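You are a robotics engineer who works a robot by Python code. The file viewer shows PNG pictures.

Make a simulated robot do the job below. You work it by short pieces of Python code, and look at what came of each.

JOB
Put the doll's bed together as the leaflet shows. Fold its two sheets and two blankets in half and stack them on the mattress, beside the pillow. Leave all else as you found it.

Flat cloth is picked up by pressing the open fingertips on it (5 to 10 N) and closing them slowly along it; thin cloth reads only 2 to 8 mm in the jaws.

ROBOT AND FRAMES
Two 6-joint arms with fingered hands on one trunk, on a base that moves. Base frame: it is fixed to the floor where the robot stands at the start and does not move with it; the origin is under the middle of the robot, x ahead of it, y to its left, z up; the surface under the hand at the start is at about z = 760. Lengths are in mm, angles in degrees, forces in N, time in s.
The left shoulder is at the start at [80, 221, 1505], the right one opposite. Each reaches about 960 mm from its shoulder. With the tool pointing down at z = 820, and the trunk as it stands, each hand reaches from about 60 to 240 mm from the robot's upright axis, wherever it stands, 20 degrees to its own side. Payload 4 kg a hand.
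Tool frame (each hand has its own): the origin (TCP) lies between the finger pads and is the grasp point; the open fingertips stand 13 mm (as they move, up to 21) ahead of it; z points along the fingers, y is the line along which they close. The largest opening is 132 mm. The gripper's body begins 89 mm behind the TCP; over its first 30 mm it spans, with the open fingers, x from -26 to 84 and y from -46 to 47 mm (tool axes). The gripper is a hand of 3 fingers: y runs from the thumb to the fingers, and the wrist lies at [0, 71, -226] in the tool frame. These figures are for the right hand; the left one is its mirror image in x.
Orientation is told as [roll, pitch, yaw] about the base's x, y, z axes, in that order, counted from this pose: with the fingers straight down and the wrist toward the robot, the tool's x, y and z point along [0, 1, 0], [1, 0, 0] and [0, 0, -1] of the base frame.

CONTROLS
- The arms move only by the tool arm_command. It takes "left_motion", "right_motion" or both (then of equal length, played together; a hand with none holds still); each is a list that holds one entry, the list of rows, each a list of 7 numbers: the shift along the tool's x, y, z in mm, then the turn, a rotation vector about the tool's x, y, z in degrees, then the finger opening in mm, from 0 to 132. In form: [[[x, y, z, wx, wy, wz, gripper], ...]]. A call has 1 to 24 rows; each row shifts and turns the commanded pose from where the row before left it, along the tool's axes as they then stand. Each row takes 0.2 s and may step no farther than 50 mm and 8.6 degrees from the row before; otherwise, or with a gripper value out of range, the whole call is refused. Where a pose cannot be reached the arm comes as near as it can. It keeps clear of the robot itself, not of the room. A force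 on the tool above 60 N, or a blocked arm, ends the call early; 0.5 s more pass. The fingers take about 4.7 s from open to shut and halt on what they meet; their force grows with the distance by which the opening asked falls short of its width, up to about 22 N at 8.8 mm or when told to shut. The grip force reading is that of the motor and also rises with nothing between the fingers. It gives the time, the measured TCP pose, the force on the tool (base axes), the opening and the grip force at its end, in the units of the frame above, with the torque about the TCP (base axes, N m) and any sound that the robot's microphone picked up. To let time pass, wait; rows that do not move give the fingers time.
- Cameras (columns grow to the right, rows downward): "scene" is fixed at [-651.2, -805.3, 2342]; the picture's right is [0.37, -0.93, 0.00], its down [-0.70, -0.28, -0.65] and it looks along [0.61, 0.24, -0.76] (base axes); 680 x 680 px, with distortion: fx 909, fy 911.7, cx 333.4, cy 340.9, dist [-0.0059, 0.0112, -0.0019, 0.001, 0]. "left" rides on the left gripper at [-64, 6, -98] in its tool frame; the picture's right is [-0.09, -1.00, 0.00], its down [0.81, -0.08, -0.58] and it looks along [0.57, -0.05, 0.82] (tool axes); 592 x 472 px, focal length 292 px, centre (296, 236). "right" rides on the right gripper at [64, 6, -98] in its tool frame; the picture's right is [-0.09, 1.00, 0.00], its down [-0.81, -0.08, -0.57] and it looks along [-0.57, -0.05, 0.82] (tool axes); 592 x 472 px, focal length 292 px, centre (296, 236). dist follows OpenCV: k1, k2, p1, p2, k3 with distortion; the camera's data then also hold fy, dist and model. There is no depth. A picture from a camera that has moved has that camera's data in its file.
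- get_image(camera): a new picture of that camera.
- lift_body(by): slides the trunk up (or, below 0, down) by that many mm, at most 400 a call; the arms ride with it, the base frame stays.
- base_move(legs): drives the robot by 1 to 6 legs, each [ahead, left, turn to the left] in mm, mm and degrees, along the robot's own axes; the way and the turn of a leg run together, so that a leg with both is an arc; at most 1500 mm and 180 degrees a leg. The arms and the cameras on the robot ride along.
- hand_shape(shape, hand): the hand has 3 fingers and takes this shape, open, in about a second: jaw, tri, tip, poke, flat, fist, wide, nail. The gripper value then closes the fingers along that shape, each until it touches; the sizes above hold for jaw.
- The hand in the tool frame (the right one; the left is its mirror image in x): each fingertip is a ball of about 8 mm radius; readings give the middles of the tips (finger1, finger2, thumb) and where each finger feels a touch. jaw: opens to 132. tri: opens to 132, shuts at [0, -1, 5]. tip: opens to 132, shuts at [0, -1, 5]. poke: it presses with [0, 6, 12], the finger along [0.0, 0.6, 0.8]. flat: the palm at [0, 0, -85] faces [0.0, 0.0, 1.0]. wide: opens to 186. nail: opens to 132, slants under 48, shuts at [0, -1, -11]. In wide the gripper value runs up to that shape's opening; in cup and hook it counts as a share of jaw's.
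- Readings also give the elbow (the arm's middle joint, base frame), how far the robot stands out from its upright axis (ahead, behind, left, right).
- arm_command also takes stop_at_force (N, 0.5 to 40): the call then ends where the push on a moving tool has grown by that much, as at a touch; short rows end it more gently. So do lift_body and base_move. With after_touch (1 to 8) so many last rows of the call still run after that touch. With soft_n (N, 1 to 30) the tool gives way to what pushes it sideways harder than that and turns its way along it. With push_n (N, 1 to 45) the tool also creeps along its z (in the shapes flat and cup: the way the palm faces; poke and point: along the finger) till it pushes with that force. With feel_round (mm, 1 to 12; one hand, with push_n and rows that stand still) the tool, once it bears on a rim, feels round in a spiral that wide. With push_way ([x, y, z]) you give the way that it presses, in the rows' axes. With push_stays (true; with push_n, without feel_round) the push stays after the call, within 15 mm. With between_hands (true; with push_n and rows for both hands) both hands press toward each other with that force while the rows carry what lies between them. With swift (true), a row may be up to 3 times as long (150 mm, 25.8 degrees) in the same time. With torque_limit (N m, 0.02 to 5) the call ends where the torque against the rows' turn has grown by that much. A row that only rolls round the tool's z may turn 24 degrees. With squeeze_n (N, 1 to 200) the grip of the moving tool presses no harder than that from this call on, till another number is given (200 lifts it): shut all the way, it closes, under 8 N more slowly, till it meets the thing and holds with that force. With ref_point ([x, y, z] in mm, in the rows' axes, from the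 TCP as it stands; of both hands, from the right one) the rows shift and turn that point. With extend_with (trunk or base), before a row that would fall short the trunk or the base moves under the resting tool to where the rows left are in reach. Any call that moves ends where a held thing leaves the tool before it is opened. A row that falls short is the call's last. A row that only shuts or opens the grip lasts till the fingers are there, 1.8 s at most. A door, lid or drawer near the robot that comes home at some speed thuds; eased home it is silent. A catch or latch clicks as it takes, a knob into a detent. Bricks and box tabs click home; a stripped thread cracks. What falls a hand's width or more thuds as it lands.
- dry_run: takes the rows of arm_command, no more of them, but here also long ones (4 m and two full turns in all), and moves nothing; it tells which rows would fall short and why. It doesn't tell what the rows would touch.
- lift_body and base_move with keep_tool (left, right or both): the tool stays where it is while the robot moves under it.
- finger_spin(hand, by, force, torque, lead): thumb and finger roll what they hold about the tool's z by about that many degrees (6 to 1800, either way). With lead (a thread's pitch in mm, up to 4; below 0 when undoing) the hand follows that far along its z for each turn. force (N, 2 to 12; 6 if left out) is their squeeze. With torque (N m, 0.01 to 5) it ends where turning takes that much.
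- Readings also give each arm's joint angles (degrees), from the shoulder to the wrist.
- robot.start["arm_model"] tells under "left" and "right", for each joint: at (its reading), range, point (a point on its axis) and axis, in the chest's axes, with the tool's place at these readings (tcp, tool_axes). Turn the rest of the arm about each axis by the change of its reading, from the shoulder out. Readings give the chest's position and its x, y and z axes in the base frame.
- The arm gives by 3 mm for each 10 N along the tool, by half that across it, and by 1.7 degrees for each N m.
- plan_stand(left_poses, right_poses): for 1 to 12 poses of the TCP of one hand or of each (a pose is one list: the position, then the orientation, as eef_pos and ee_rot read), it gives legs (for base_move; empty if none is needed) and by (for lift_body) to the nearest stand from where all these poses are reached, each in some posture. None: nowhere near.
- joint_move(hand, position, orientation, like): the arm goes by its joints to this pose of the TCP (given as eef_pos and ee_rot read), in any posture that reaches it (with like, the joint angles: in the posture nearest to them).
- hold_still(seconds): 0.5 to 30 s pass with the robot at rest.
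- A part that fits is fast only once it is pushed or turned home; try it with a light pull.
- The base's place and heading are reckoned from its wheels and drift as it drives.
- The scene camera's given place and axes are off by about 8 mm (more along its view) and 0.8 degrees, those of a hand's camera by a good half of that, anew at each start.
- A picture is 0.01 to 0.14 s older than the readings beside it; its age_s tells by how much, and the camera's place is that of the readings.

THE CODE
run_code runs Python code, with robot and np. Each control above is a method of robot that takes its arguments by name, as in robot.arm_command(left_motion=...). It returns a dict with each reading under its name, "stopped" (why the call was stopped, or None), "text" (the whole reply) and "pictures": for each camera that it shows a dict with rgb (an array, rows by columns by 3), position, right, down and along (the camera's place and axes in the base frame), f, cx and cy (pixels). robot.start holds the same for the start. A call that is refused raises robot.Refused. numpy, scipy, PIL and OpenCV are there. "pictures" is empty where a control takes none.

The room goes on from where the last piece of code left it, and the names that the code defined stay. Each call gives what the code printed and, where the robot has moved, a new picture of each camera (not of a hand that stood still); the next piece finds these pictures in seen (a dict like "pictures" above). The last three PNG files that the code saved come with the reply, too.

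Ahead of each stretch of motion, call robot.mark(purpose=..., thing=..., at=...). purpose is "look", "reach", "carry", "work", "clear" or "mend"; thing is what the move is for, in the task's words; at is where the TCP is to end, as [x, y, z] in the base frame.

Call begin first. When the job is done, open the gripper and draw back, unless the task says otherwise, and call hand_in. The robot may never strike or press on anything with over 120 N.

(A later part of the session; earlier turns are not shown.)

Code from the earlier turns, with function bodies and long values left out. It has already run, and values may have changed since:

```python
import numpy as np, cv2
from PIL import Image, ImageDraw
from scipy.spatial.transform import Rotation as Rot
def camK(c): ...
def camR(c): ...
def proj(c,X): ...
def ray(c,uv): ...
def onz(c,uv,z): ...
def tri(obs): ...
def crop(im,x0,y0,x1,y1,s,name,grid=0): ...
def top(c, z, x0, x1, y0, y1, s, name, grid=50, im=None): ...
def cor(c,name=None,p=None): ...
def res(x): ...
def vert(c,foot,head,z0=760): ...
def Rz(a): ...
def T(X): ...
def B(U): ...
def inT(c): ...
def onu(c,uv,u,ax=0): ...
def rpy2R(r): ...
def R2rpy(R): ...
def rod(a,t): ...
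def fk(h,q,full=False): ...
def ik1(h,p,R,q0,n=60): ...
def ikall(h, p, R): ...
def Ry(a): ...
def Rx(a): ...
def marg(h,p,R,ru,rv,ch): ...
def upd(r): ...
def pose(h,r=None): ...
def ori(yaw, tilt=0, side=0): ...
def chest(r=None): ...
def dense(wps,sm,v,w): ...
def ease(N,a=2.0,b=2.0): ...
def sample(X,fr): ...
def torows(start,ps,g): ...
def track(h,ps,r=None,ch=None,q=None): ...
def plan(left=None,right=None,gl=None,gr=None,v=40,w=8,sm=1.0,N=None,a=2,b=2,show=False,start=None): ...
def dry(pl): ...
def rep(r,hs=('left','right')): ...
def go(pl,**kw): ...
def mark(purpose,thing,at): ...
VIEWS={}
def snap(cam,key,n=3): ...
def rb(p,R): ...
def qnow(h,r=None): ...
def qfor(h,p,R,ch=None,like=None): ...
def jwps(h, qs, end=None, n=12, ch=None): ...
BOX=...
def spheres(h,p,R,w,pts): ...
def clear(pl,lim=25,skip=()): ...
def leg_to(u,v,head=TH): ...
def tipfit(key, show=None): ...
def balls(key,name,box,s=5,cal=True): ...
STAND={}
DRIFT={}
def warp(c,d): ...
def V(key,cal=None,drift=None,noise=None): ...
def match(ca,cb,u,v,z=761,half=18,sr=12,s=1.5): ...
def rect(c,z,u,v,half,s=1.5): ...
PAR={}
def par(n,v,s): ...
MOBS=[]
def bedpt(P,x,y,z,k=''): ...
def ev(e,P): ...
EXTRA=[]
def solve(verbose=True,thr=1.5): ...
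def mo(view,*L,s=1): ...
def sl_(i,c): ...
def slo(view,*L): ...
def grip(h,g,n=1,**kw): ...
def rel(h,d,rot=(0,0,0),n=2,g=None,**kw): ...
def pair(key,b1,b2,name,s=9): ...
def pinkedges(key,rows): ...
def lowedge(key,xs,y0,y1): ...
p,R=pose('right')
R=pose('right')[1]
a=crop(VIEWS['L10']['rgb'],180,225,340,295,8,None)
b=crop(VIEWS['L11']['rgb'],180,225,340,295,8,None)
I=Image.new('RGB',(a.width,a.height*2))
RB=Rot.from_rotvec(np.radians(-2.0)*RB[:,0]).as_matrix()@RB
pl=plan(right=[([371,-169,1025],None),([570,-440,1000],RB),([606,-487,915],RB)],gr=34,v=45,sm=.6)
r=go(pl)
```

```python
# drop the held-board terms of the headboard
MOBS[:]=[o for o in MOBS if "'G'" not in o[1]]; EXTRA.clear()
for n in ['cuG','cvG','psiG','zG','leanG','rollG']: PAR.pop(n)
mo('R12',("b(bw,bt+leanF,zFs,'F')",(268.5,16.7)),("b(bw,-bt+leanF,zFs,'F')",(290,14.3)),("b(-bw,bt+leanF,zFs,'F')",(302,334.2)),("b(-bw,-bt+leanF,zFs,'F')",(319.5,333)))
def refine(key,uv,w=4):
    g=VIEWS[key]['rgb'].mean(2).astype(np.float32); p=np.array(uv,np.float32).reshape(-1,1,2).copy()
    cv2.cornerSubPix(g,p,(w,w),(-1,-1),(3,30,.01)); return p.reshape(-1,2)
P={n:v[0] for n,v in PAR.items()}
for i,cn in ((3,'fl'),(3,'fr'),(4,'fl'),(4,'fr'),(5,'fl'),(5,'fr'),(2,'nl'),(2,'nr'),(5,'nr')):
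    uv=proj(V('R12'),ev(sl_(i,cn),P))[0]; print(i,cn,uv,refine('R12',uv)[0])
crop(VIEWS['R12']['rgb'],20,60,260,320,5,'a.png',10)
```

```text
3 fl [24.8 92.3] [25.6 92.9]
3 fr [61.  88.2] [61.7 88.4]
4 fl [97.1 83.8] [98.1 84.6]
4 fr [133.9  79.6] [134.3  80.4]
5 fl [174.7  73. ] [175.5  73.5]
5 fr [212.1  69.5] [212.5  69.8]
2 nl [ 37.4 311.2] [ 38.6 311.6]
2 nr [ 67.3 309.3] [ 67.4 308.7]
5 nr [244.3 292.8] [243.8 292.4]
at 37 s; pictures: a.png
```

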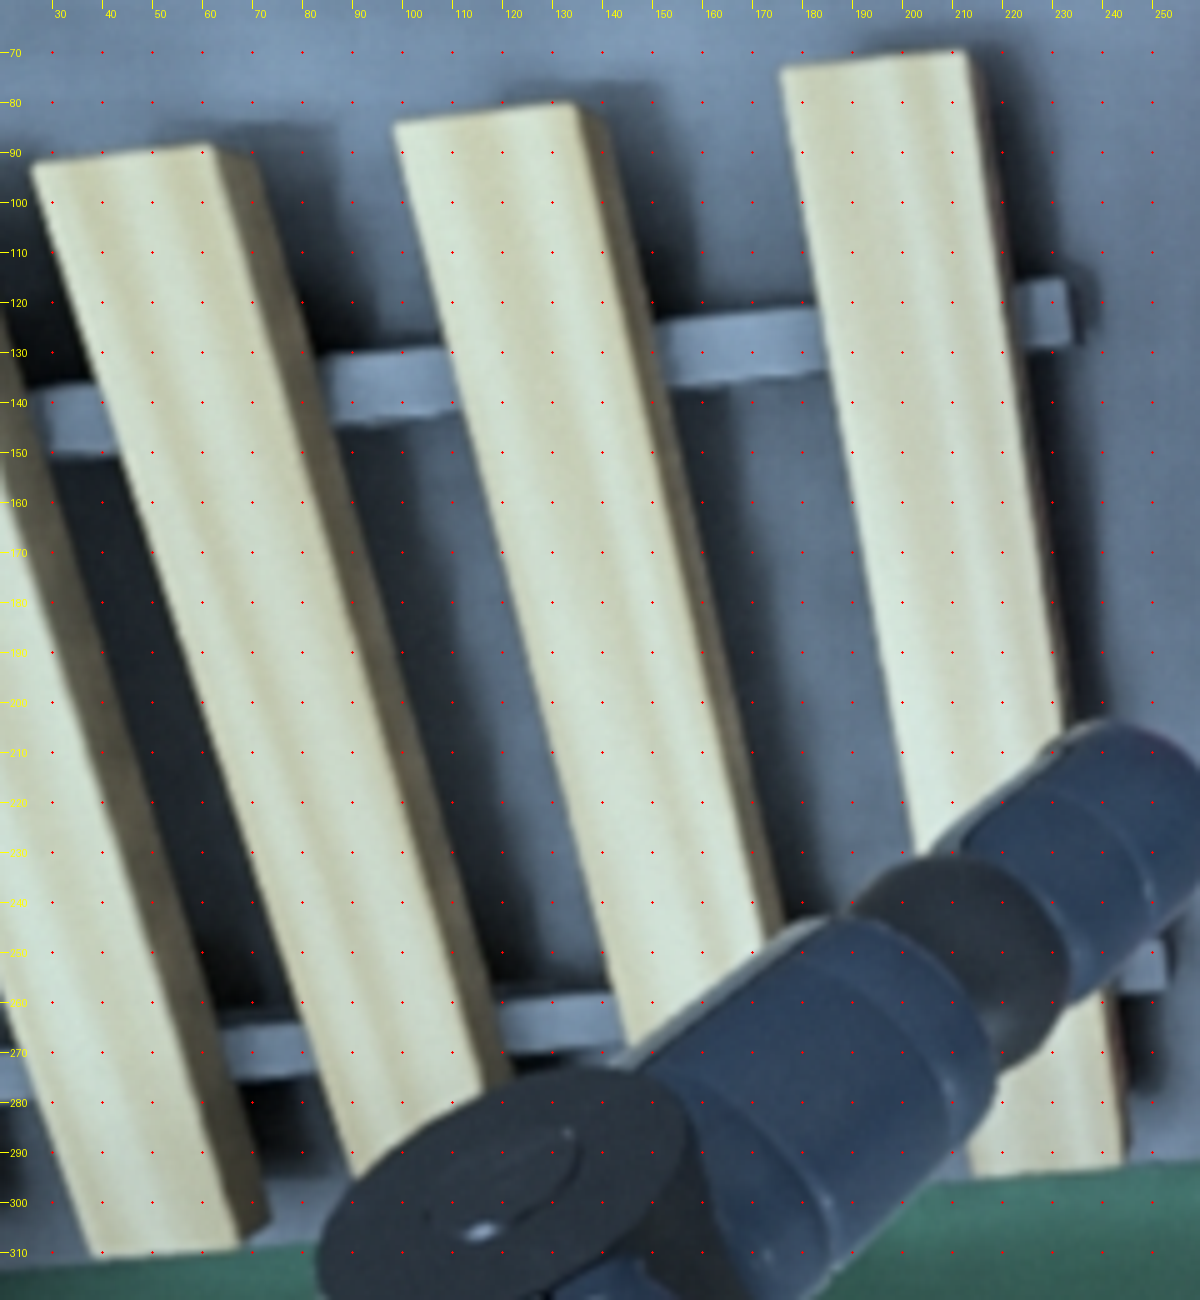

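```python
slo('R12',(3,'fl',(25.6,92.3)),(3,'fr',(62,88.2)),(4,'fl',(98,84)),(4,'fr',(134.5,80)),(5,'fl',(175.3,73.2)),(5,'fr',(212.7,69.4)),(2,'nl',(38.2,311.6)),(2,'nr',(67.6,309)),(5,'nr',(244.5,292.7)),(5,'nl',(214.3,295.3)))
mo('R12',("b(sl,-sw,zS-st,'3')",(71,92.3)),("b(-sl,-sw,zS-st,'2')",(73.7,304.5)),("b(sl,-sw,zS-st,'4')",(140.7,85)))
P=solve()
RB=Rz(P['psiF'])@ori(-90,20); RB=Rot.from_rotvec(np.radians(-2.0)*RB[:,0]).as_matrix()@RB
tg=[P['cuF']-1.5,P['cvF']+P['leanF']*.9,845]
mark('reach','footboard',tg)
pl=plan(right=[(tg,RB)],gr=24,v=22); clear(pl,10)
r=go(pl)
if not r['stopped']:
    r=grip('right',0); snap('right','R13'); STAND['R13']=1; GP_F=pose('right')
```

```text
cost 93 n 298
z0 759.6(2.1), cu 372.4(0.8), cv -372.2(0.9), psi 0.1(0.1), a 203.0(0.3), bo 119.0(0.3), bi 91.3(0.2), bg 99.0(0.3), hp 13.8(0.1), hg 6.6(0.2), zH 169.1(0.5), zF 123.8(0.6), ri 92.2(0.6), ro 104.2(0.4), zR 78.9(0.7), li 79.4(0.3), zT 63.4(0.6), pitch 74.2(0.2), hn 15.0(0.2), zC 58.4(1.0), hc 6.8(0.8), cu1 606.9(0.8), cv1 -197.3(0.9), psi1 0.1(0.2), cu2 608.3(0.7), cv2 -258.1(0.8), psi2 -1.7(0.2), cu3 607.0(0.7), cv3 -307.3(0.8), psi3 0.1(0.2), cu4 607.3(0.8), cv4 -362.3(0.8), psi4 0.1(0.2), cu5 608.7(0.8), cv5 -419.3(0.8), psi5 -0.8(0.2), sl 89.8(0.2), sw 13.8(0.1), zS 28.8(0.4), st 8.8(0.4), cuH 607.1(0.9), cvH -563.7(1.4), psiH 0.3(0.2), cuF 607.3(0.8), cvF -487.3(1.2), psiF 0.1(0.2), bw 97.8(0.4), bt 6.1(0.2), zHs 135.2(0.8), zFs 85.0(0.9), zB 6.6(1.6), leanH 0.9(1.2), leanF 0.0(0.9), zN 57.3(1.4)
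scene [3.52, -0.45, -4.41, 0.22, 0.23, -1.05] [3.27, 2.99, 3.32, 0.08, 0.1, 0.09]
right [-1.01, -0.01, -4.38, -0.44, -0.29, -0.14] [0.82, 1.16, 1.88, 0.1, 0.08, 0.1]
left [4.78, -0.12, 1.98, 0.31, 0.43, 0.1] [1.03, 1.4, 1.92, 0.11, 0.12, 0.12]
drift {0: [-1.2, -2.65, 0.08], 1: [0.0, 0.0, 0.0]}
outliers [('L2', 'b(-bo,-a-hp,zF)', [1.8, 0.3]), ('R12', "b(sl,-sw,zS-st,'4')", [0.0, -2.0]), ('R2', "b(-bw,bt+leanH,zHs,'H')", [1.8, 0.7]), ('R2', "b(-bw,-bt+leanH,zHs,'H')", [1.8, 0.5]), ('R3', "b(bw,-bt,zB,'F')", [0.6, 1.6]), ('R4', "b(-bw,-bt+leanH,zHs,'H')", [-1.9, -0.6])]
right N 5 step 21.2 0.1 ikerr 0.1 margins [ 99.  65.  52. 122.  32.  98.] dq 4.0 qend [  8.   1.  84.  42. -75.  67.]
right clearance {'fboard': (-1, 'finger', 2)}
arm to arm (310, 'forearm', 'forearm', 0)
right T [ 605.7 -487.2  844.8] rpy [ 19.9  -1.9 -90.4] F [0.4 1.6 0.1] M [-253.   50.  -70.] w 24.4 gf 0.1 q [8.1, 0.2, 0.0, 84.3, 41.9, -75.8, 67.0]
t 38.8 stopped: None chest z 1505.1 {"right joints allow a turn about the tool's z of": [70.0, -260.0]}
right T [ 605.9 -487.2  844.2] rpy [ 19.9  -2.  -90.4] F [0.4 1.1 0.1] M [-275.   73.  -90.] w 10.9 gf 22.2 q [8.1, 0.3, 0.0, 84.2, 41.9, -75.6, 67.0]
t 40.3 stopped: None chest z 1505.1 {'left_mean force': [0.36, -0.73, -0.04], 'right_mean force': [0.81, 1.14, 0.16], 'right_touch': [[12.4, 5.8, 4.1], [-11.9, 5.0, 4.6], [0.2, -6.5, 2.9]], "right joints allow a turn about the tool's z of": [70.0, -260.0]}
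[[[12.1, 10.1, 4.3], [-12.2, 10.8, 5.1], [-0.3, -13.1, 2.9]]]
at 40 s; pictures: scene, right
```

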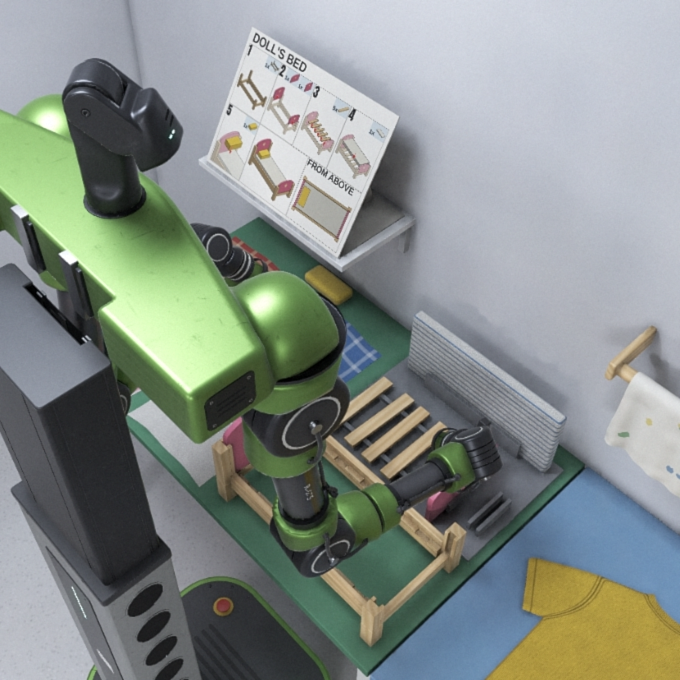

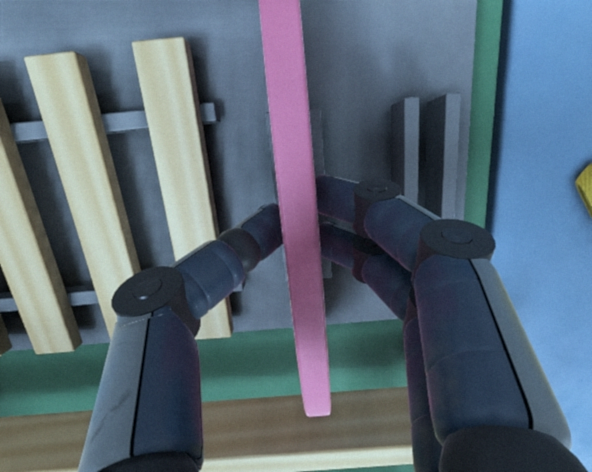

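```python
g=ev('b(0,-a,zF)',P); off=GP_F[0]-[P['cuF'],P['cvF'],P['z0']+P['zB']]; tg=g+off+[0,0,5]; print(g,off,tg)
RB=Rz(P['psi']-P['psiF'])@GP_F[1]
pl=plan(right=[(GP_F[0]+[0,0,125],None),([400,-565,985],RB),(tg,RB)],v=38,sm=.7); clear(pl,30,skip=('fboard',))
print(np.array([p for p,R in pl['right']['ps']]))
d=robot.dry_run(right_motion=[pl['right']['rows']]); print(d['text'])
if 'every row' in d['text']:
    mark('carry','footboard',tg); r=go(pl); snap('right','R14'); snap('left','L14'); snap('scene','S14',6); STAND.update(R14=1,L14=1)
    crop(VIEWS['R14']['rgb'],0,0,592,472,2.3,'a.png',20); crop(VIEWS['S14']['rgb'],340,490,490,650,8,'b.png',10); crop(VIEWS['L14']['rgb'],270,380,430,472,8,'c.png',10)
```

```text
[ 372.9 -575.1  883.5] [-1.4  0.1 78. ] [ 371.5 -575.   966.5]
right N 13 step 34.6 0.0 ikerr 0.1 margins [ 62.  38.  18. 120.   3.  92.] dq 7.0 qend [  45.  -28.  129.   42. -112.   50.]
right clearance {}
arm to arm (194, 'forearm', 'forearm', 12)
[[ 605.9 -487.2  852.9]
 [ 605.9 -487.2  878.8]
 [ 605.7 -487.3  913.3]
 [ 602.8 -488.4  945.1]
 [ 588.4 -493.8  965.3]
 [ 560.5 -504.4  972.3]
 [ 528.6 -516.4  975.1]
 [ 496.2 -528.6  977.6]
 [ 463.9 -540.9  980.1]
 [ 431.7 -553.   981.8]
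 [ 400.7 -564.5  978.5]
 [ 378.7 -572.5  970. ]
 [ 371.5 -575.   966.5]]
right hand would fall short: row 11, 12, 13 (row 11: the arm would meet the robot's body; short by 21.0 mm and 0.0 degrees; the last pose is in reach with the trunk moved by -600.0 mm; with extend_with the robot looks for a place from which the rows are in reach)
right fingertips at the last pose, as now bent (base frame): [[109.0, -691.0, 967.0], [88.0, -682.0, 959.0], [107.0, -665.0, 964.0]]
at 40 s; pictures: scene
```

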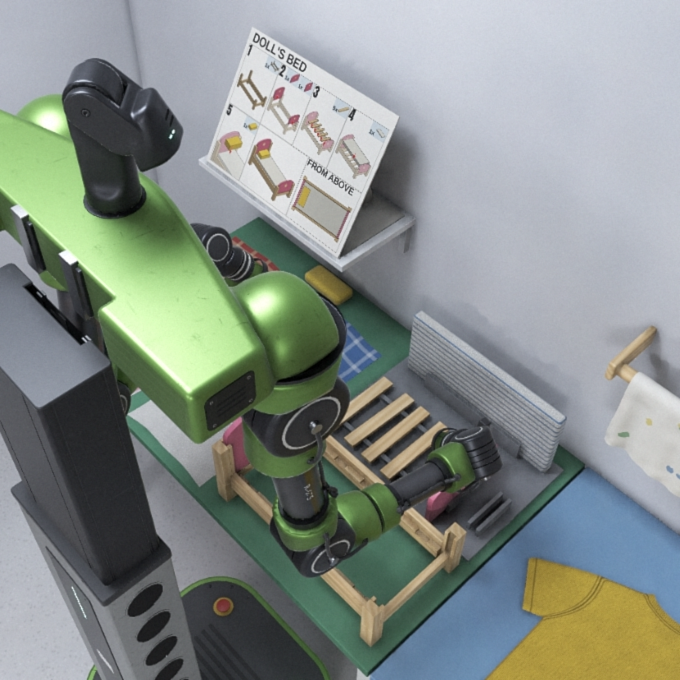

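```python
t1=tg+[70,0,12]
pl=plan(right=[(GP_F[0]+[0,0,125],None),(t1,RB)],v=38,sm=.7); clear(pl,30,skip=('fboard',))
pl2=plan(right=[(GP_F[0]+[0,0,125],None),(t1,RB),(t1+[-4,0,-10],RB),(t1+[-4,0,-85],RB)],v=45,sm=0); print(robot.dry_run(right_motion=[pl2['right']['rows']])['text'])
print(np.array([p for p,R in pl['right']['ps']]))
d=robot.dry_run(right_motion=[pl['right']['rows']]); print(d['text'])
if 'every row' in d['text']:
    mark('carry','footboard',tg); r=go(pl)
    if not r['stopped']:
        r=upd(robot.base_move(legs=[[-70,0,0]])); rep(r); print(r['robot x, y, heading'])
        snap('right','R14'); snap('left','L14'); snap('scene','S14',6); STAND.update(R14=2,L14=2); DRIFT[2]=np.zeros(3)
        crop(VIEWS['R14']['rgb'],0,0,592,472,2.3,'a.png',20); crop(VIEWS['S14']['rgb'],340,490,490,650,8,'b.png',10); crop(VIEWS['L14']['rgb'],150,170,480,472,4,'c.png',20)
```

```text
right N 11 step 34.6 0.0 ikerr 0.2 margins [ 73.  47.  23. 120.   7.  93.] dq 6.0 qend [  34.  -19.  124.   44. -108.   62.]
right clearance {}
arm to arm (246, 'forearm', 'forearm', 10)
right N 11 step 44.2 0.0 ikerr 0.2 margins [ 73.  46.  23. 120.   7.  92.] dq 8.0 qend [ 34. -20. 111.  42. -98.  52.]
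every row is in reach
right fingertips at the last pose, as now bent (base frame): [[169.0, -718.0, 894.0], [148.0, -709.0, 886.0], [168.0, -692.0, 891.0]]
[[ 605.9 -487.2  852.9]
 [ 605.9 -487.2  878.8]
 [ 605.7 -487.3  913.3]
 [ 603.  -488.8  945. ]
 [ 589.4 -496.   964.9]
 [ 563.2 -510.   971.2]
 [ 533.  -526.2  973.3]
 [ 502.5 -542.4  975. ]
 [ 472.  -558.7  976.7]
 [ 449.1 -571.   978. ]
 [ 441.5 -575.   978.5]]
every row is in reach
right fingertips at the last pose, as now bent (base frame): [[172.0, -720.0, 979.0], [152.0, -711.0, 971.0], [171.0, -694.0, 976.0]]
right T [ 441.  -574.5  979.4] rpy [ 20.   -1.9 -90.4] F [ 0.3  1.6 -1.7] M [-226.   62.  -80.] w 10.9 gf 21.9 q [34.0, -19.4, 0.0, 125.0, 44.1, -108.6, 62.2]
t 43.1 stopped: None chest z 1505.1 {'right_touch': [[12.0, 4.7, 3.9], [-12.5, 5.9, 4.2], [0.8, -7.2, 3.5]], "right joints allow a turn about the tool's z of": [20.0, -10.0]}
left T [400.6 -16.6 999.7] rpy [  0.2  -0.2 154.8] F [ 0.7 -0.3  0.4] M [ 49. 110. -10.] w 131.8 gf 0.0 q [15.5, -16.8, 0.0, 128.5, 25.3, -80.4, 142.1]
right T [ 372.6 -574.4  978.7] rpy [ 19.8  -1.9 -90.4] F [-0.   1.7 -1.6] M [-273.   -3. -100.] w 10.9 gf 21.8 q [33.9, -19.4, 0.0, 124.9, 44.1, -108.6, 62.3]
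t 45.0 stopped: None chest z 1505.1 {'right_touch': [[11.9, 4.8, 4.7], [-12.3, 5.2, 4.2], [0.0, -6.7, 2.9]]}
[-111.6, -248.3, -24.7]
at 45 s; pictures: scene, right, left, a.png, b.png, c.png
```

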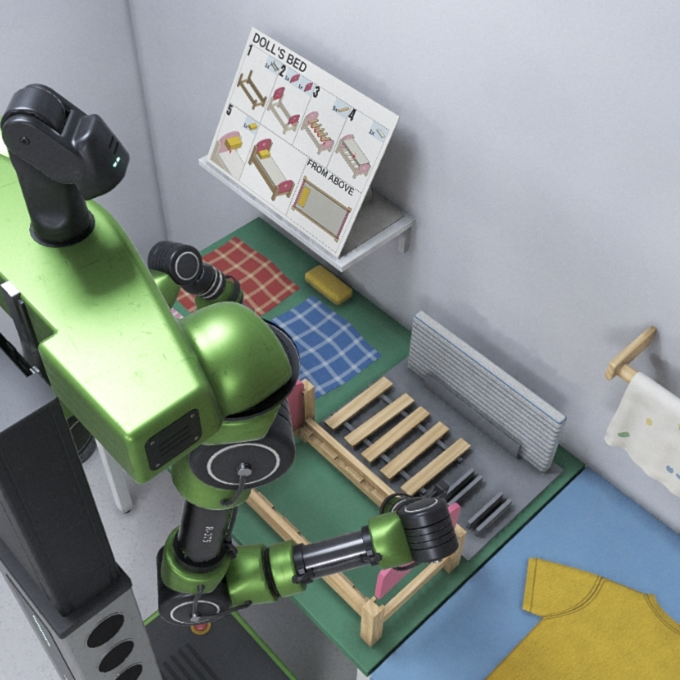

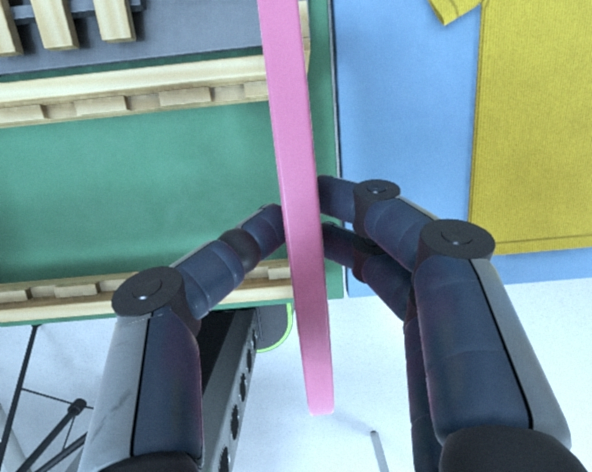

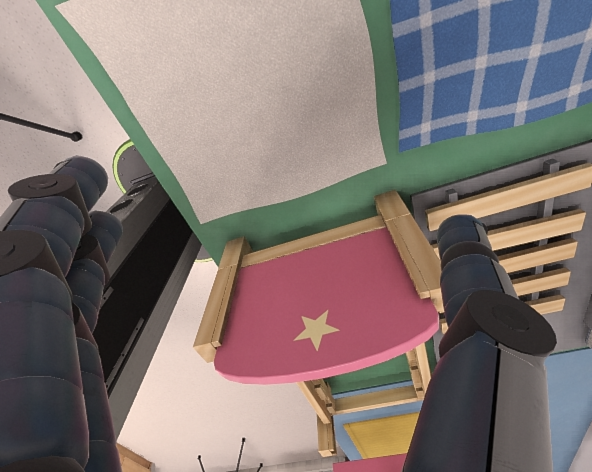

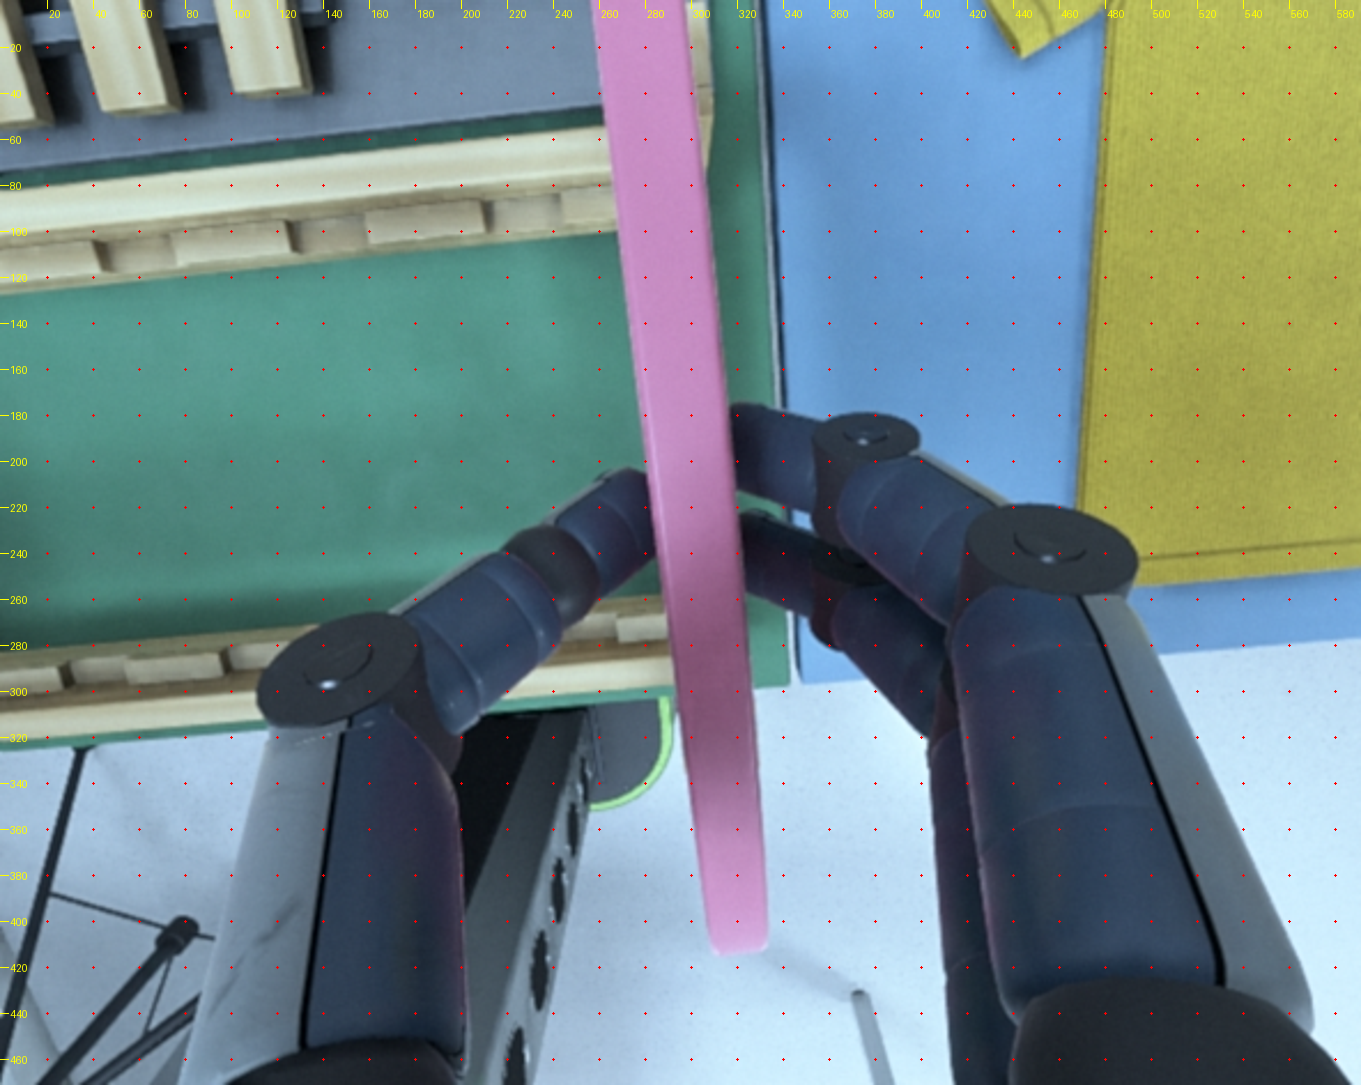

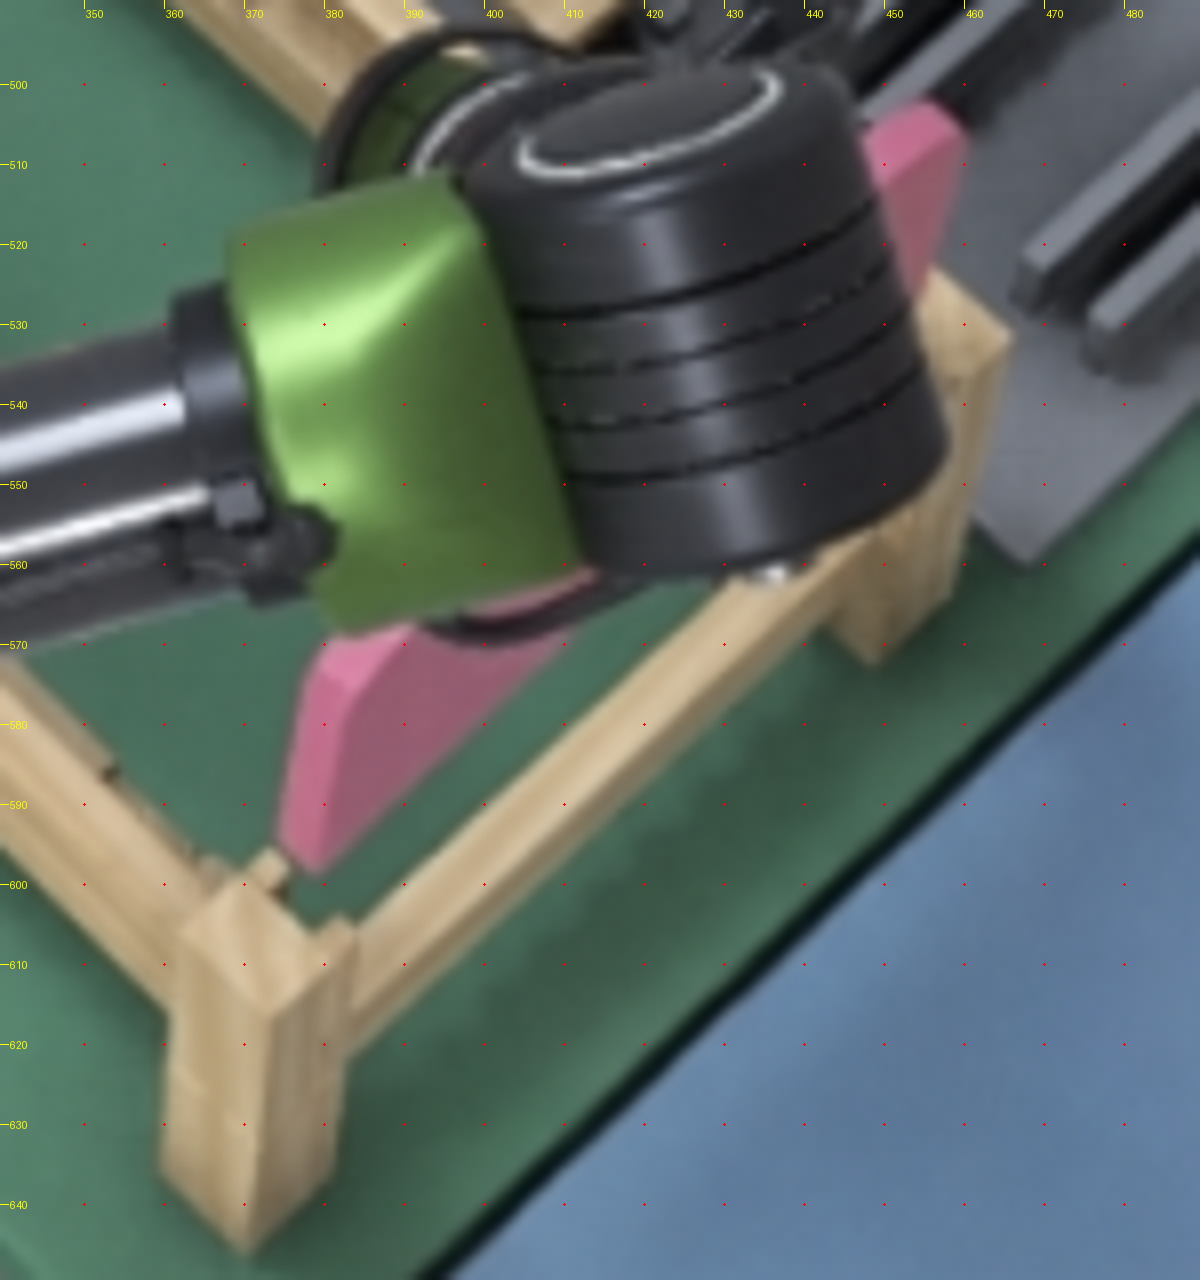

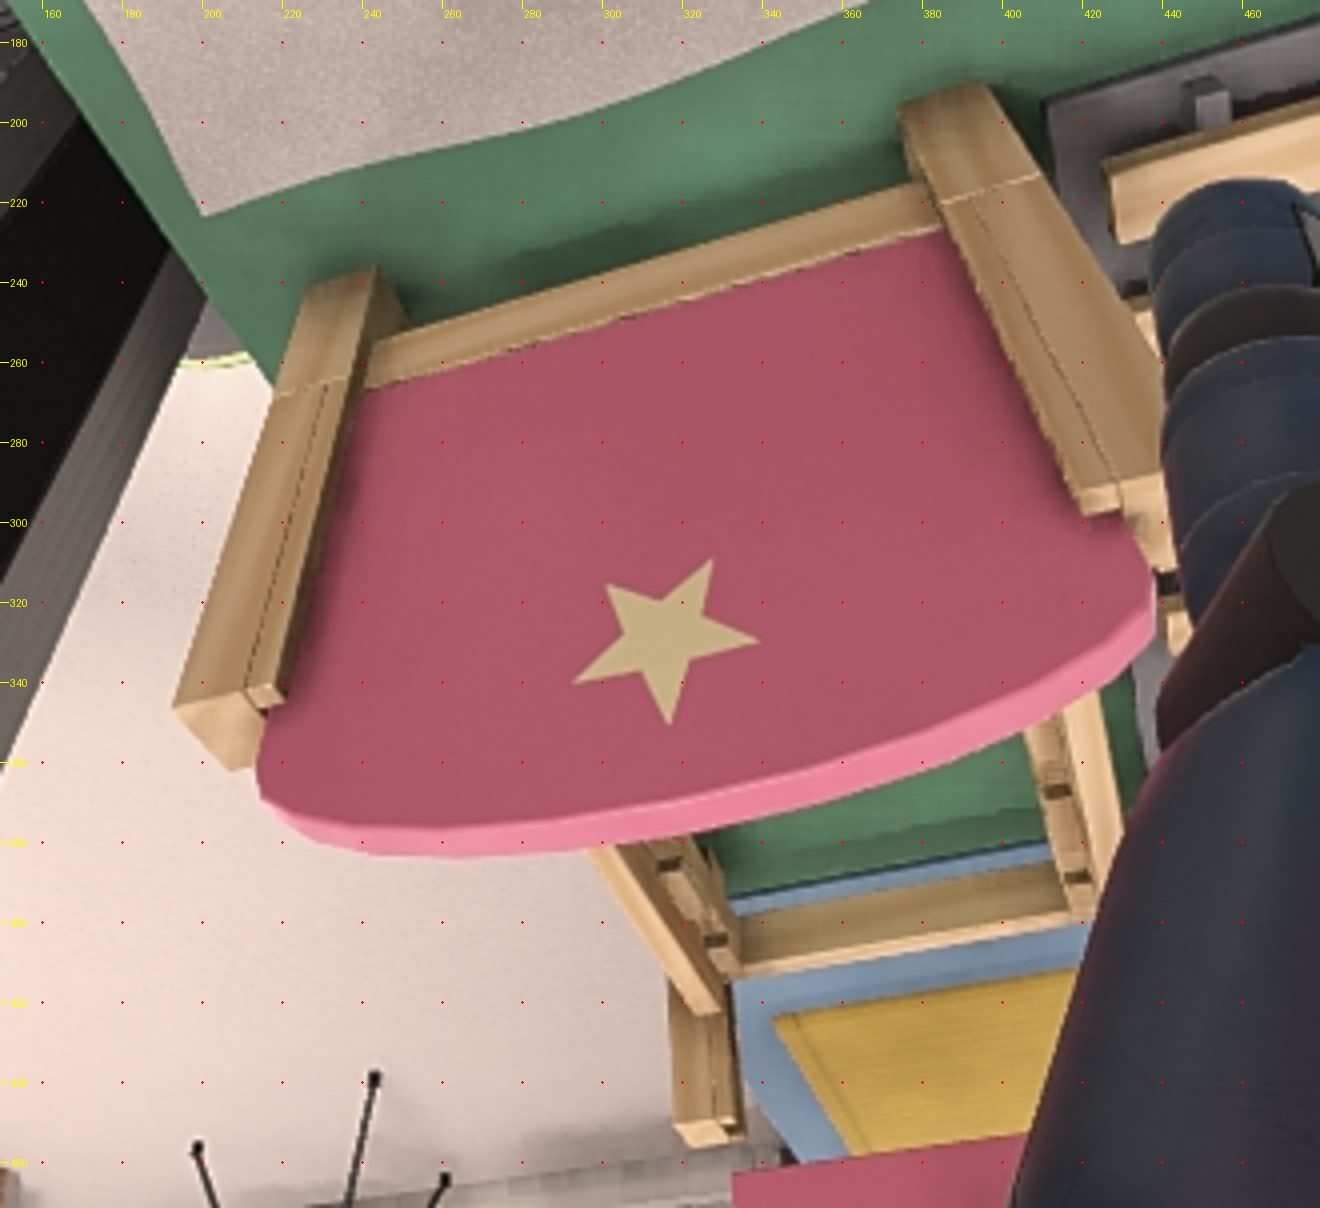

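```python
crop(VIEWS['R14']['rgb'],0,0,330,130,4.3,'a.png',10)
a=crop(VIEWS['R14']['rgb'],0,260,120,320,7,None,10); b=crop(VIEWS['R14']['rgb'],240,250,350,425,6,None,10)
I=Image.new('RGB',(a.width+b.width,b.height)); I.paste(a,(0,0)); I.paste(b,(a.width,0)); c_=crop(VIEWS['L14']['rgb'],310,425,410,472,8,None,10); I.paste(c_,(0,a.height+20)); I.save('b.png')
pair('S14',(355,560,415,625),(435,495,475,545),'c.png',14)
```

```text
at 45 s; pictures: a.png, b.png, c.png
```

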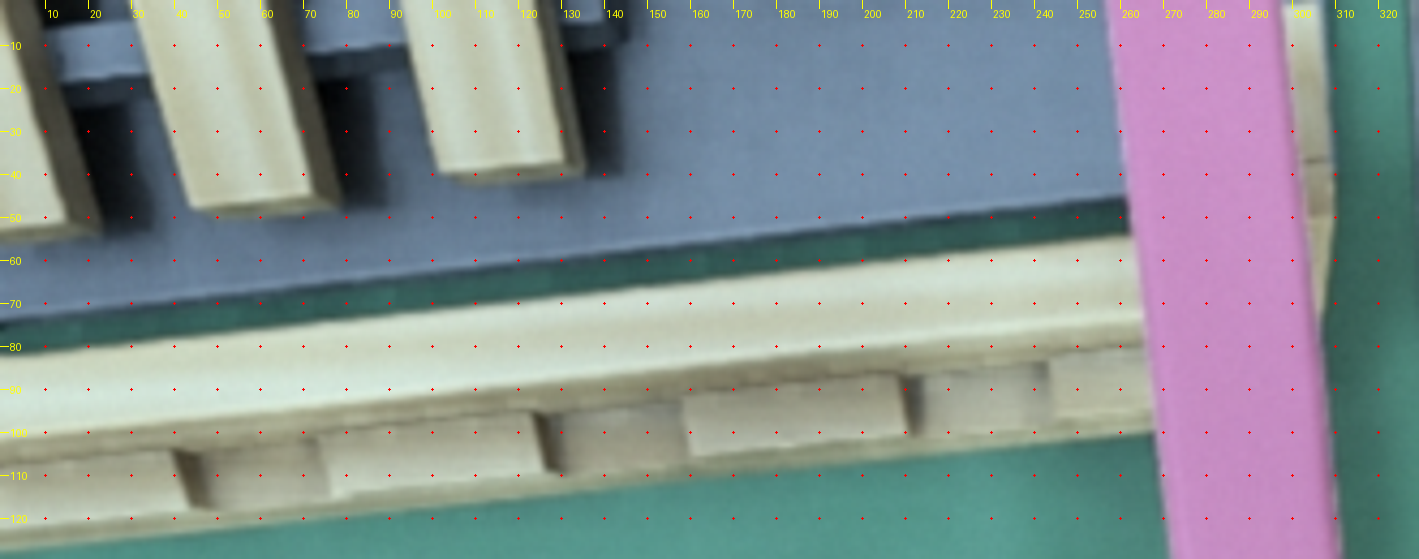

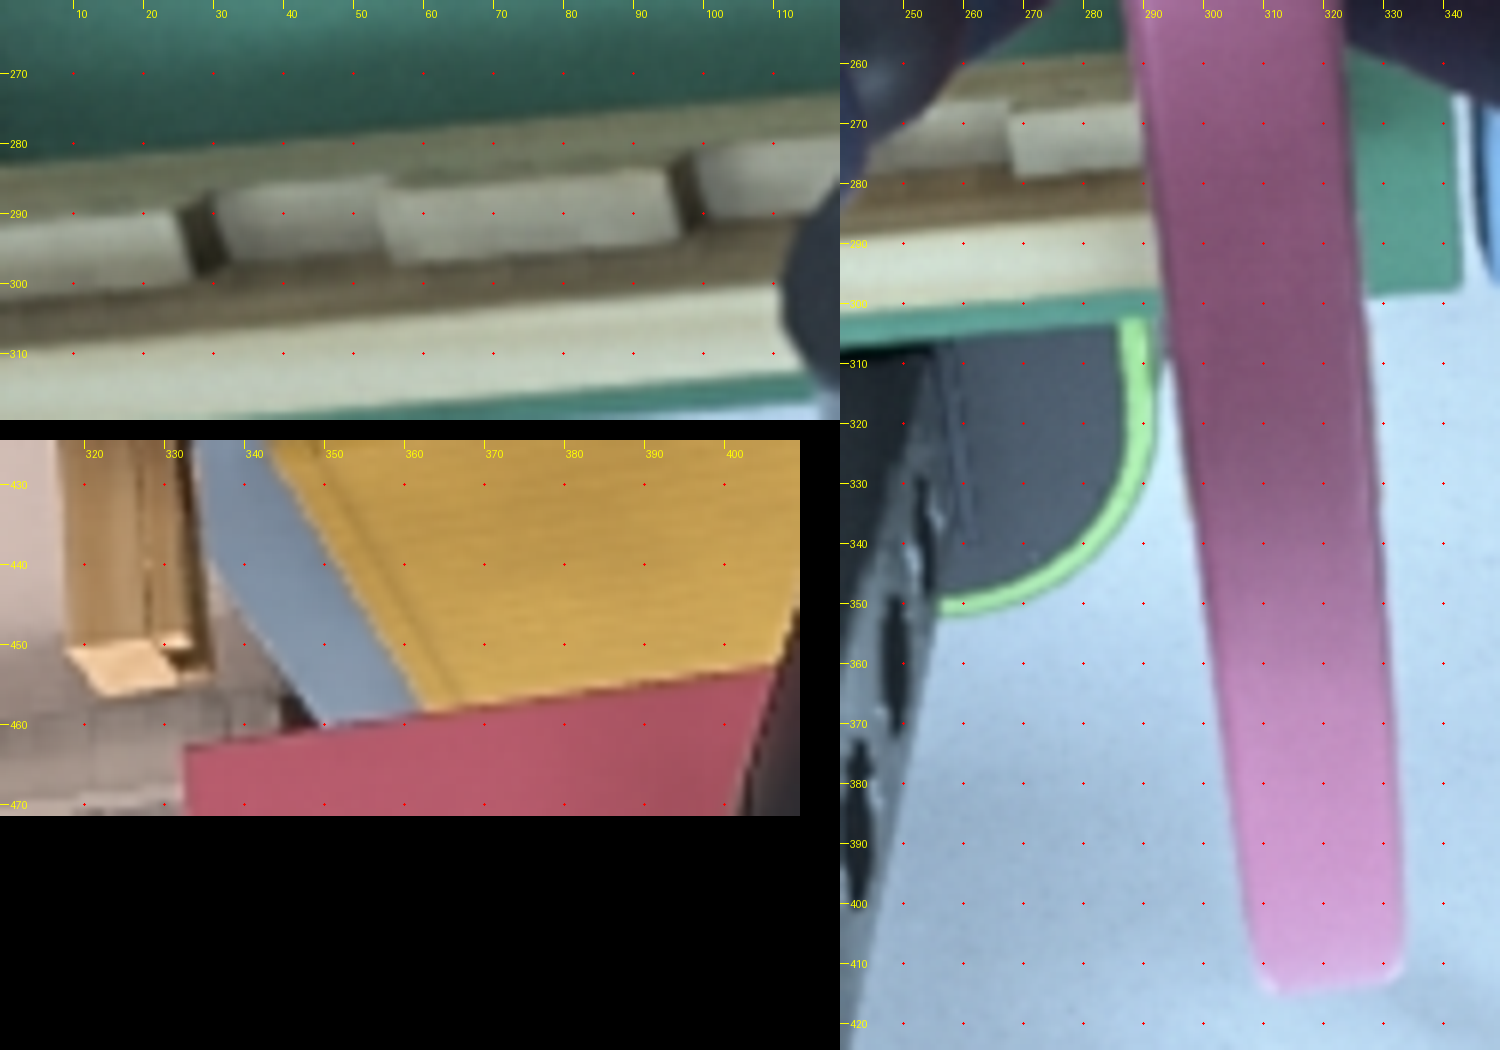

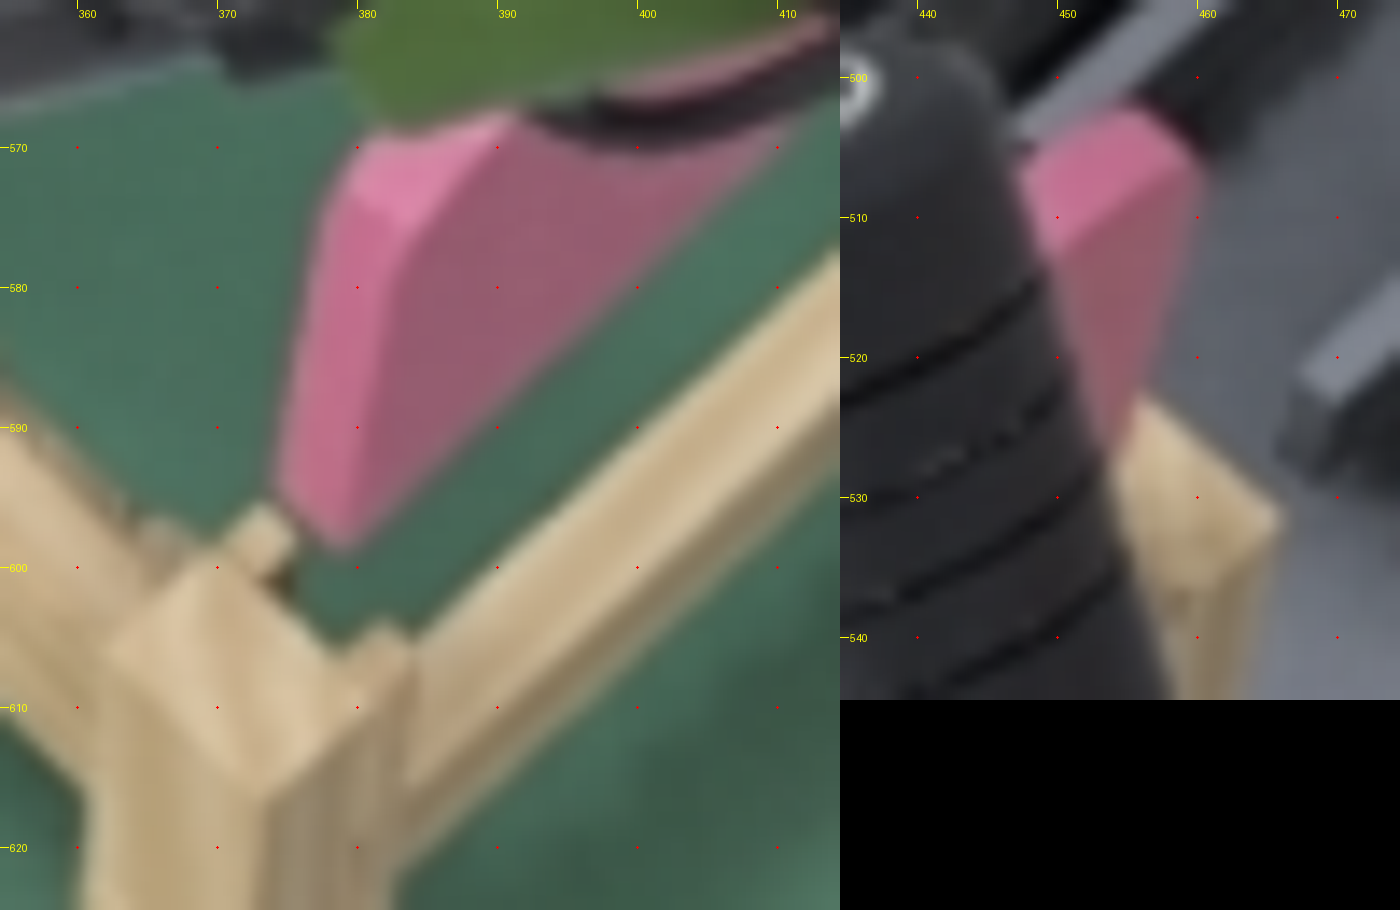

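```python
def gR(P): return Rz(P['psiG'])@Ry(P['rollG'])@Rx(P['leanG'])
def ev(e,P):
    return np.array(eval(e,{'b':lambda x,y,z,k='':bedpt(P,x,y,z,k),'g':lambda x,y,z:gR(P)@np.array([x,y,z])+[P['cuG'],P['cvG'],P['z0']+P['zG']],'np':np},P),float)
slo('R14',(3,'nr',(15,51)),(4,'nl',(43.5,47.8)),(4,'nr',(72,45)),(5,'nl',(102,39.7)),(5,'nr',(131,36.7)))
mo('R14',('b(li,0*pitch+hn,zT)',(43.3,117.5)),('b(li,0*pitch-hn,zT)',(76.5,115)),('b(li,-1*pitch+hn,zT)',(126.5,109.3)),('b(li,-1*pitch-hn,zT)',(160.3,106)),('b(li,-2*pitch+hn,zT)',(210.5,100.7)),('b(li,-2*pitch-hn,zT)',(244.7,97.3)),
('b(bo,-a-hp,zF)',(307.3,0.3)),('b(bg,-a-hp,zF)',(309,36.7)),('b(bi,-a-hp,zF)',(309.5,49.5)),
('b(-li,1*pitch+hn,zT)',(24.7,289.7)),('b(-li,1*pitch-hn,zT)',(53.3,287.3)),('b(-li,0*pitch+hn,zT)',(94.5,283.7)),('b(-li,-2*pitch-hn,zT)',(267.3,268.7)))
mo('L14',('b(-bo,a+hp,zH)',(192.5,346.3)),('b(-bo,a-hp,zH)',(207,362)),('b(-bi,a+hg,zH)',(221.3,344.5)),('b(-bo,a+hp,0)',(225.3,241.3)),('b(-bi,a+hp,0)',(243.7,235.5)),('b(bi,a+hp,0)',(374,195.5)),('b(bo,a+hp,0)',(395,189)),('b(bi,a+hg,zH)',(421,298.5)),
('b(-bo,-a+hp,zF)',(317.7,450.7)),('b(-bo,-a-hp,zF)',(322.5,456.5)),('b(-bi,-a+hg,zF)',(333.3,450.2)),('b(-bi,-a-hp,zF)',(336,454.7)),('b(-ro,-a+hp,zR)',(323,423.3)))
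mo('S0',('b(-bg,-a-hg,zF)',(378.7,606.5)),('b(-bi,-a-hg,zF)',(381.8,603.8)),('b(-bi,-a+hg,zF)',(376,598)))
for n,v,s in [('cuG',374,8),('cvG',-574.5,8),('psiG',.1,2),('zG',141,10),('leanG',0,4),('rollG',0,2)]: par(n,v,s)
mo('S0',("g(-bw,-bt,0)",(378.7,599.3)),("g(-bw,bt,0)",(373.7,594.7)),("g(bw,-bt,zFs-zB)",(460.7,506)),("g(bw,bt,zFs-zB)",(455.5,501.3)),s=1.3)
mo('L14',("g(-bw,bt,0)",(332.3,462.8)),s=.7)
mo('R14',("g(-bw,bt,zFs-zB)",(309,415.8)),("g(-bw,-bt,zFs-zB)",(333.7,413)),s=1.5)
def topline(key,rows,hs):
    E=pinkedges(key,rows)
    def f(P,cal,dr,nz):
        c=V(key,cal,dr,nz); Rg=gR(P); o=Rg.T@(c['position']-[P['cuG'],P['cvG'],P['z0']+P['zG']]); d=ray(c,np.c_[(E[:,0]+E[:,1])/2,E[:,2]])@Rg
        z=np.full(len(d),hs(P)+20)
        for it in range(5):
            X=o+d*((z-o[2])/d[:,2])[:,None]; z=hs(P)+25*(1-(X[:,0]/98)**2)
        return X[:,1]/.3
    return f
EL=lowedge('L14',range(366,402,7),448,468)
def lowline(P,cal,dr,nz):
    uv=proj(V('L14',cal,dr,nz),[ev('g(-bw,bt,0)',P),ev('g(bw,bt,0)',P)]); t=uv[1]-uv[0]; t/=np.linalg.norm(t)
    return ((EL-uv[0])@[-t[1],t[0]])/1.0
dzp=pose('right')[0][2]-GP_F[0][2]
EXTRA[:]=[topline('R14',[60,110,150,270,330,380],lambda P:P['zFs']-P['zB']),lowline,lambda P,cal,dr,nz:[(P['zG']-P['zB']-dzp)/1.]]
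P=solve(); print('groove',ev('b(0,-a,zF)',P),'board',ev('g(0,0,0)',P))
```

```text
cost 108 n 339
z0 759.6(2.1), cu 372.5(0.8), cv -372.2(0.8), psi 0.2(0.1), a 203.0(0.3), bo 118.9(0.3), bi 91.4(0.2), bg 99.0(0.3), hp 13.8(0.1), hg 6.7(0.1), zH 169.0(0.5), zF 123.9(0.5), ri 92.1(0.6), ro 104.3(0.4), zR 79.1(0.6), li 79.3(0.2), zT 63.7(0.5), pitch 74.0(0.2), hn 14.9(0.1), zC 58.3(1.0), hc 6.8(0.8), cu1 606.8(0.8), cv1 -197.4(0.9), psi1 0.1(0.2), cu2 608.3(0.7), cv2 -258.2(0.8), psi2 -1.7(0.2), cu3 607.0(0.7), cv3 -307.4(0.8), psi3 0.1(0.2), cu4 607.2(0.8), cv4 -362.4(0.8), psi4 0.0(0.2), cu5 608.6(0.8), cv5 -419.4(0.8), psi5 -0.8(0.2), sl 89.8(0.2), sw 13.8(0.1), zS 28.8(0.4), st 8.8(0.4), cuH 607.1(0.9), cvH -563.7(1.4), psiH 0.3(0.2), cuF 607.3(0.8), cvF -487.4(1.1), psiF 0.1(0.2), bw 97.6(0.3), bt 6.1(0.1), zHs 135.3(0.8), zFs 85.6(0.8), zB 7.0(0.9), leanH 0.9(1.2), leanF -0.0(0.9), zN 57.6(1.4), cuG 374.4(1.1), cvG -571.4(1.2), psiG 1.0(0.2), zG 143.1(0.8), leanG 1.8(0.5), rollG -0.4(0.5)
scene [4.17, -0.79, -4.01, 0.21, 0.21, -1.05] [3.12, 2.83, 3.21, 0.08, 0.09, 0.09]
right [-1.03, -0.27, -4.32, -0.48, -0.29, -0.14] [0.8, 1.13, 1.87, 0.09, 0.08, 0.1]
left [4.74, -0.12, 2.3, 0.31, 0.44, 0.11] [0.99, 1.37, 1.89, 0.09, 0.11, 0.11]
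drift {0: [-1.14, -2.9, 0.09], 2: [0.34, 0.32, 0.04], 1: [0.0, 0.0, 0.0]}
outliers [('L2', 'b(-bo,-a-hp,zF)', [1.9, 0.3]), ('R12', "b(sl,-sw,zS-st,'4')", [-0.0, -1.9]), ('R2', "b(-bw,bt+leanH,zHs,'H')", [1.9, 0.5]), ('R2', "b(-bw,-bt+leanH,zHs,'H')", [1.9, 0.3]), ('R3', "b(bw,-bt,zB,'F')", [0.5, 1.6]), ('R4', "b(-bw,-bt+leanH,zHs,'H')", [-2.0, -0.6])]
groove [ 373.  -575.2  883.5] board [ 374.4 -571.4  902.8]
at 45 s; pictures: none, as the robot has not moved
```

```python
def align(target,Rt,w=(1,1,1)):
    Rg=Rz(P['psiG'])@Ry(P['rollG']*w[1])@Rx(P['leanG']); dR=Rt@Rg.T; p,R=pose('right'); pw=p+np.r_[DRIFT[CUR][:2],0]
    return np.array(target)+dR@(pw-ev('g(0,0,0)',P))-np.r_[DRIFT[CUR][:2],0], dR@R
CUR=2
tp,tR=align(ev('b(0,-a,zF+3)',P),Rz(P['psi']),(1,.6,1)); print(tp,R2rpy(tR))
mark('carry','footboard',tp)
pl=plan(right=[(tp,tR)],N=4,a=0,b=2); r=go(pl,stop_at_force=4)
snap('right','R15'); snap('left','L15'); snap('scene','S15',8); STAND.update(R15=2,L15=2)
pair('S15',(355,560,415,625),(435,495,475,545),'a.png',14); crop(VIEWS['L15']['rgb'],310,430,410,472,13,'b.png',10); crop(VIEWS['R15']['rgb'],0,0,330,130,4.3,'c.png',10)
```

```text
[ 371.5 -575.8  962.5] [ 19.6  -3.7 -91.2]
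right N 4 step 5.4 0.7 ikerr 0.1 margins [ 74.  46.  23. 121.   8. 110.] dq 1.0 qend [  32.  -20.  123.   42. -105.   61.]
right T [ 369.7 -575.6  963.7] rpy [ 19.7  -3.5 -91.4] F [ 0.   1.9 -1.5] M [-290.   11.  -90.] w 10.9 gf 21.9 q [33.0, -20.4, 0.0, 123.4, 41.9, -105.1, 61.2]
t 46.2 stopped: None chest z 1505.1 {'right_touch': [[12.1, 4.1, 3.8], [-12.0, 4.8, 4.6], [0.1, -7.0, 3.0]], "right joints allow a turn about the tool's z of": [10.0, -20.0]}
at 46 s; pictures: scene, right, a.png, b.png, c.png
```

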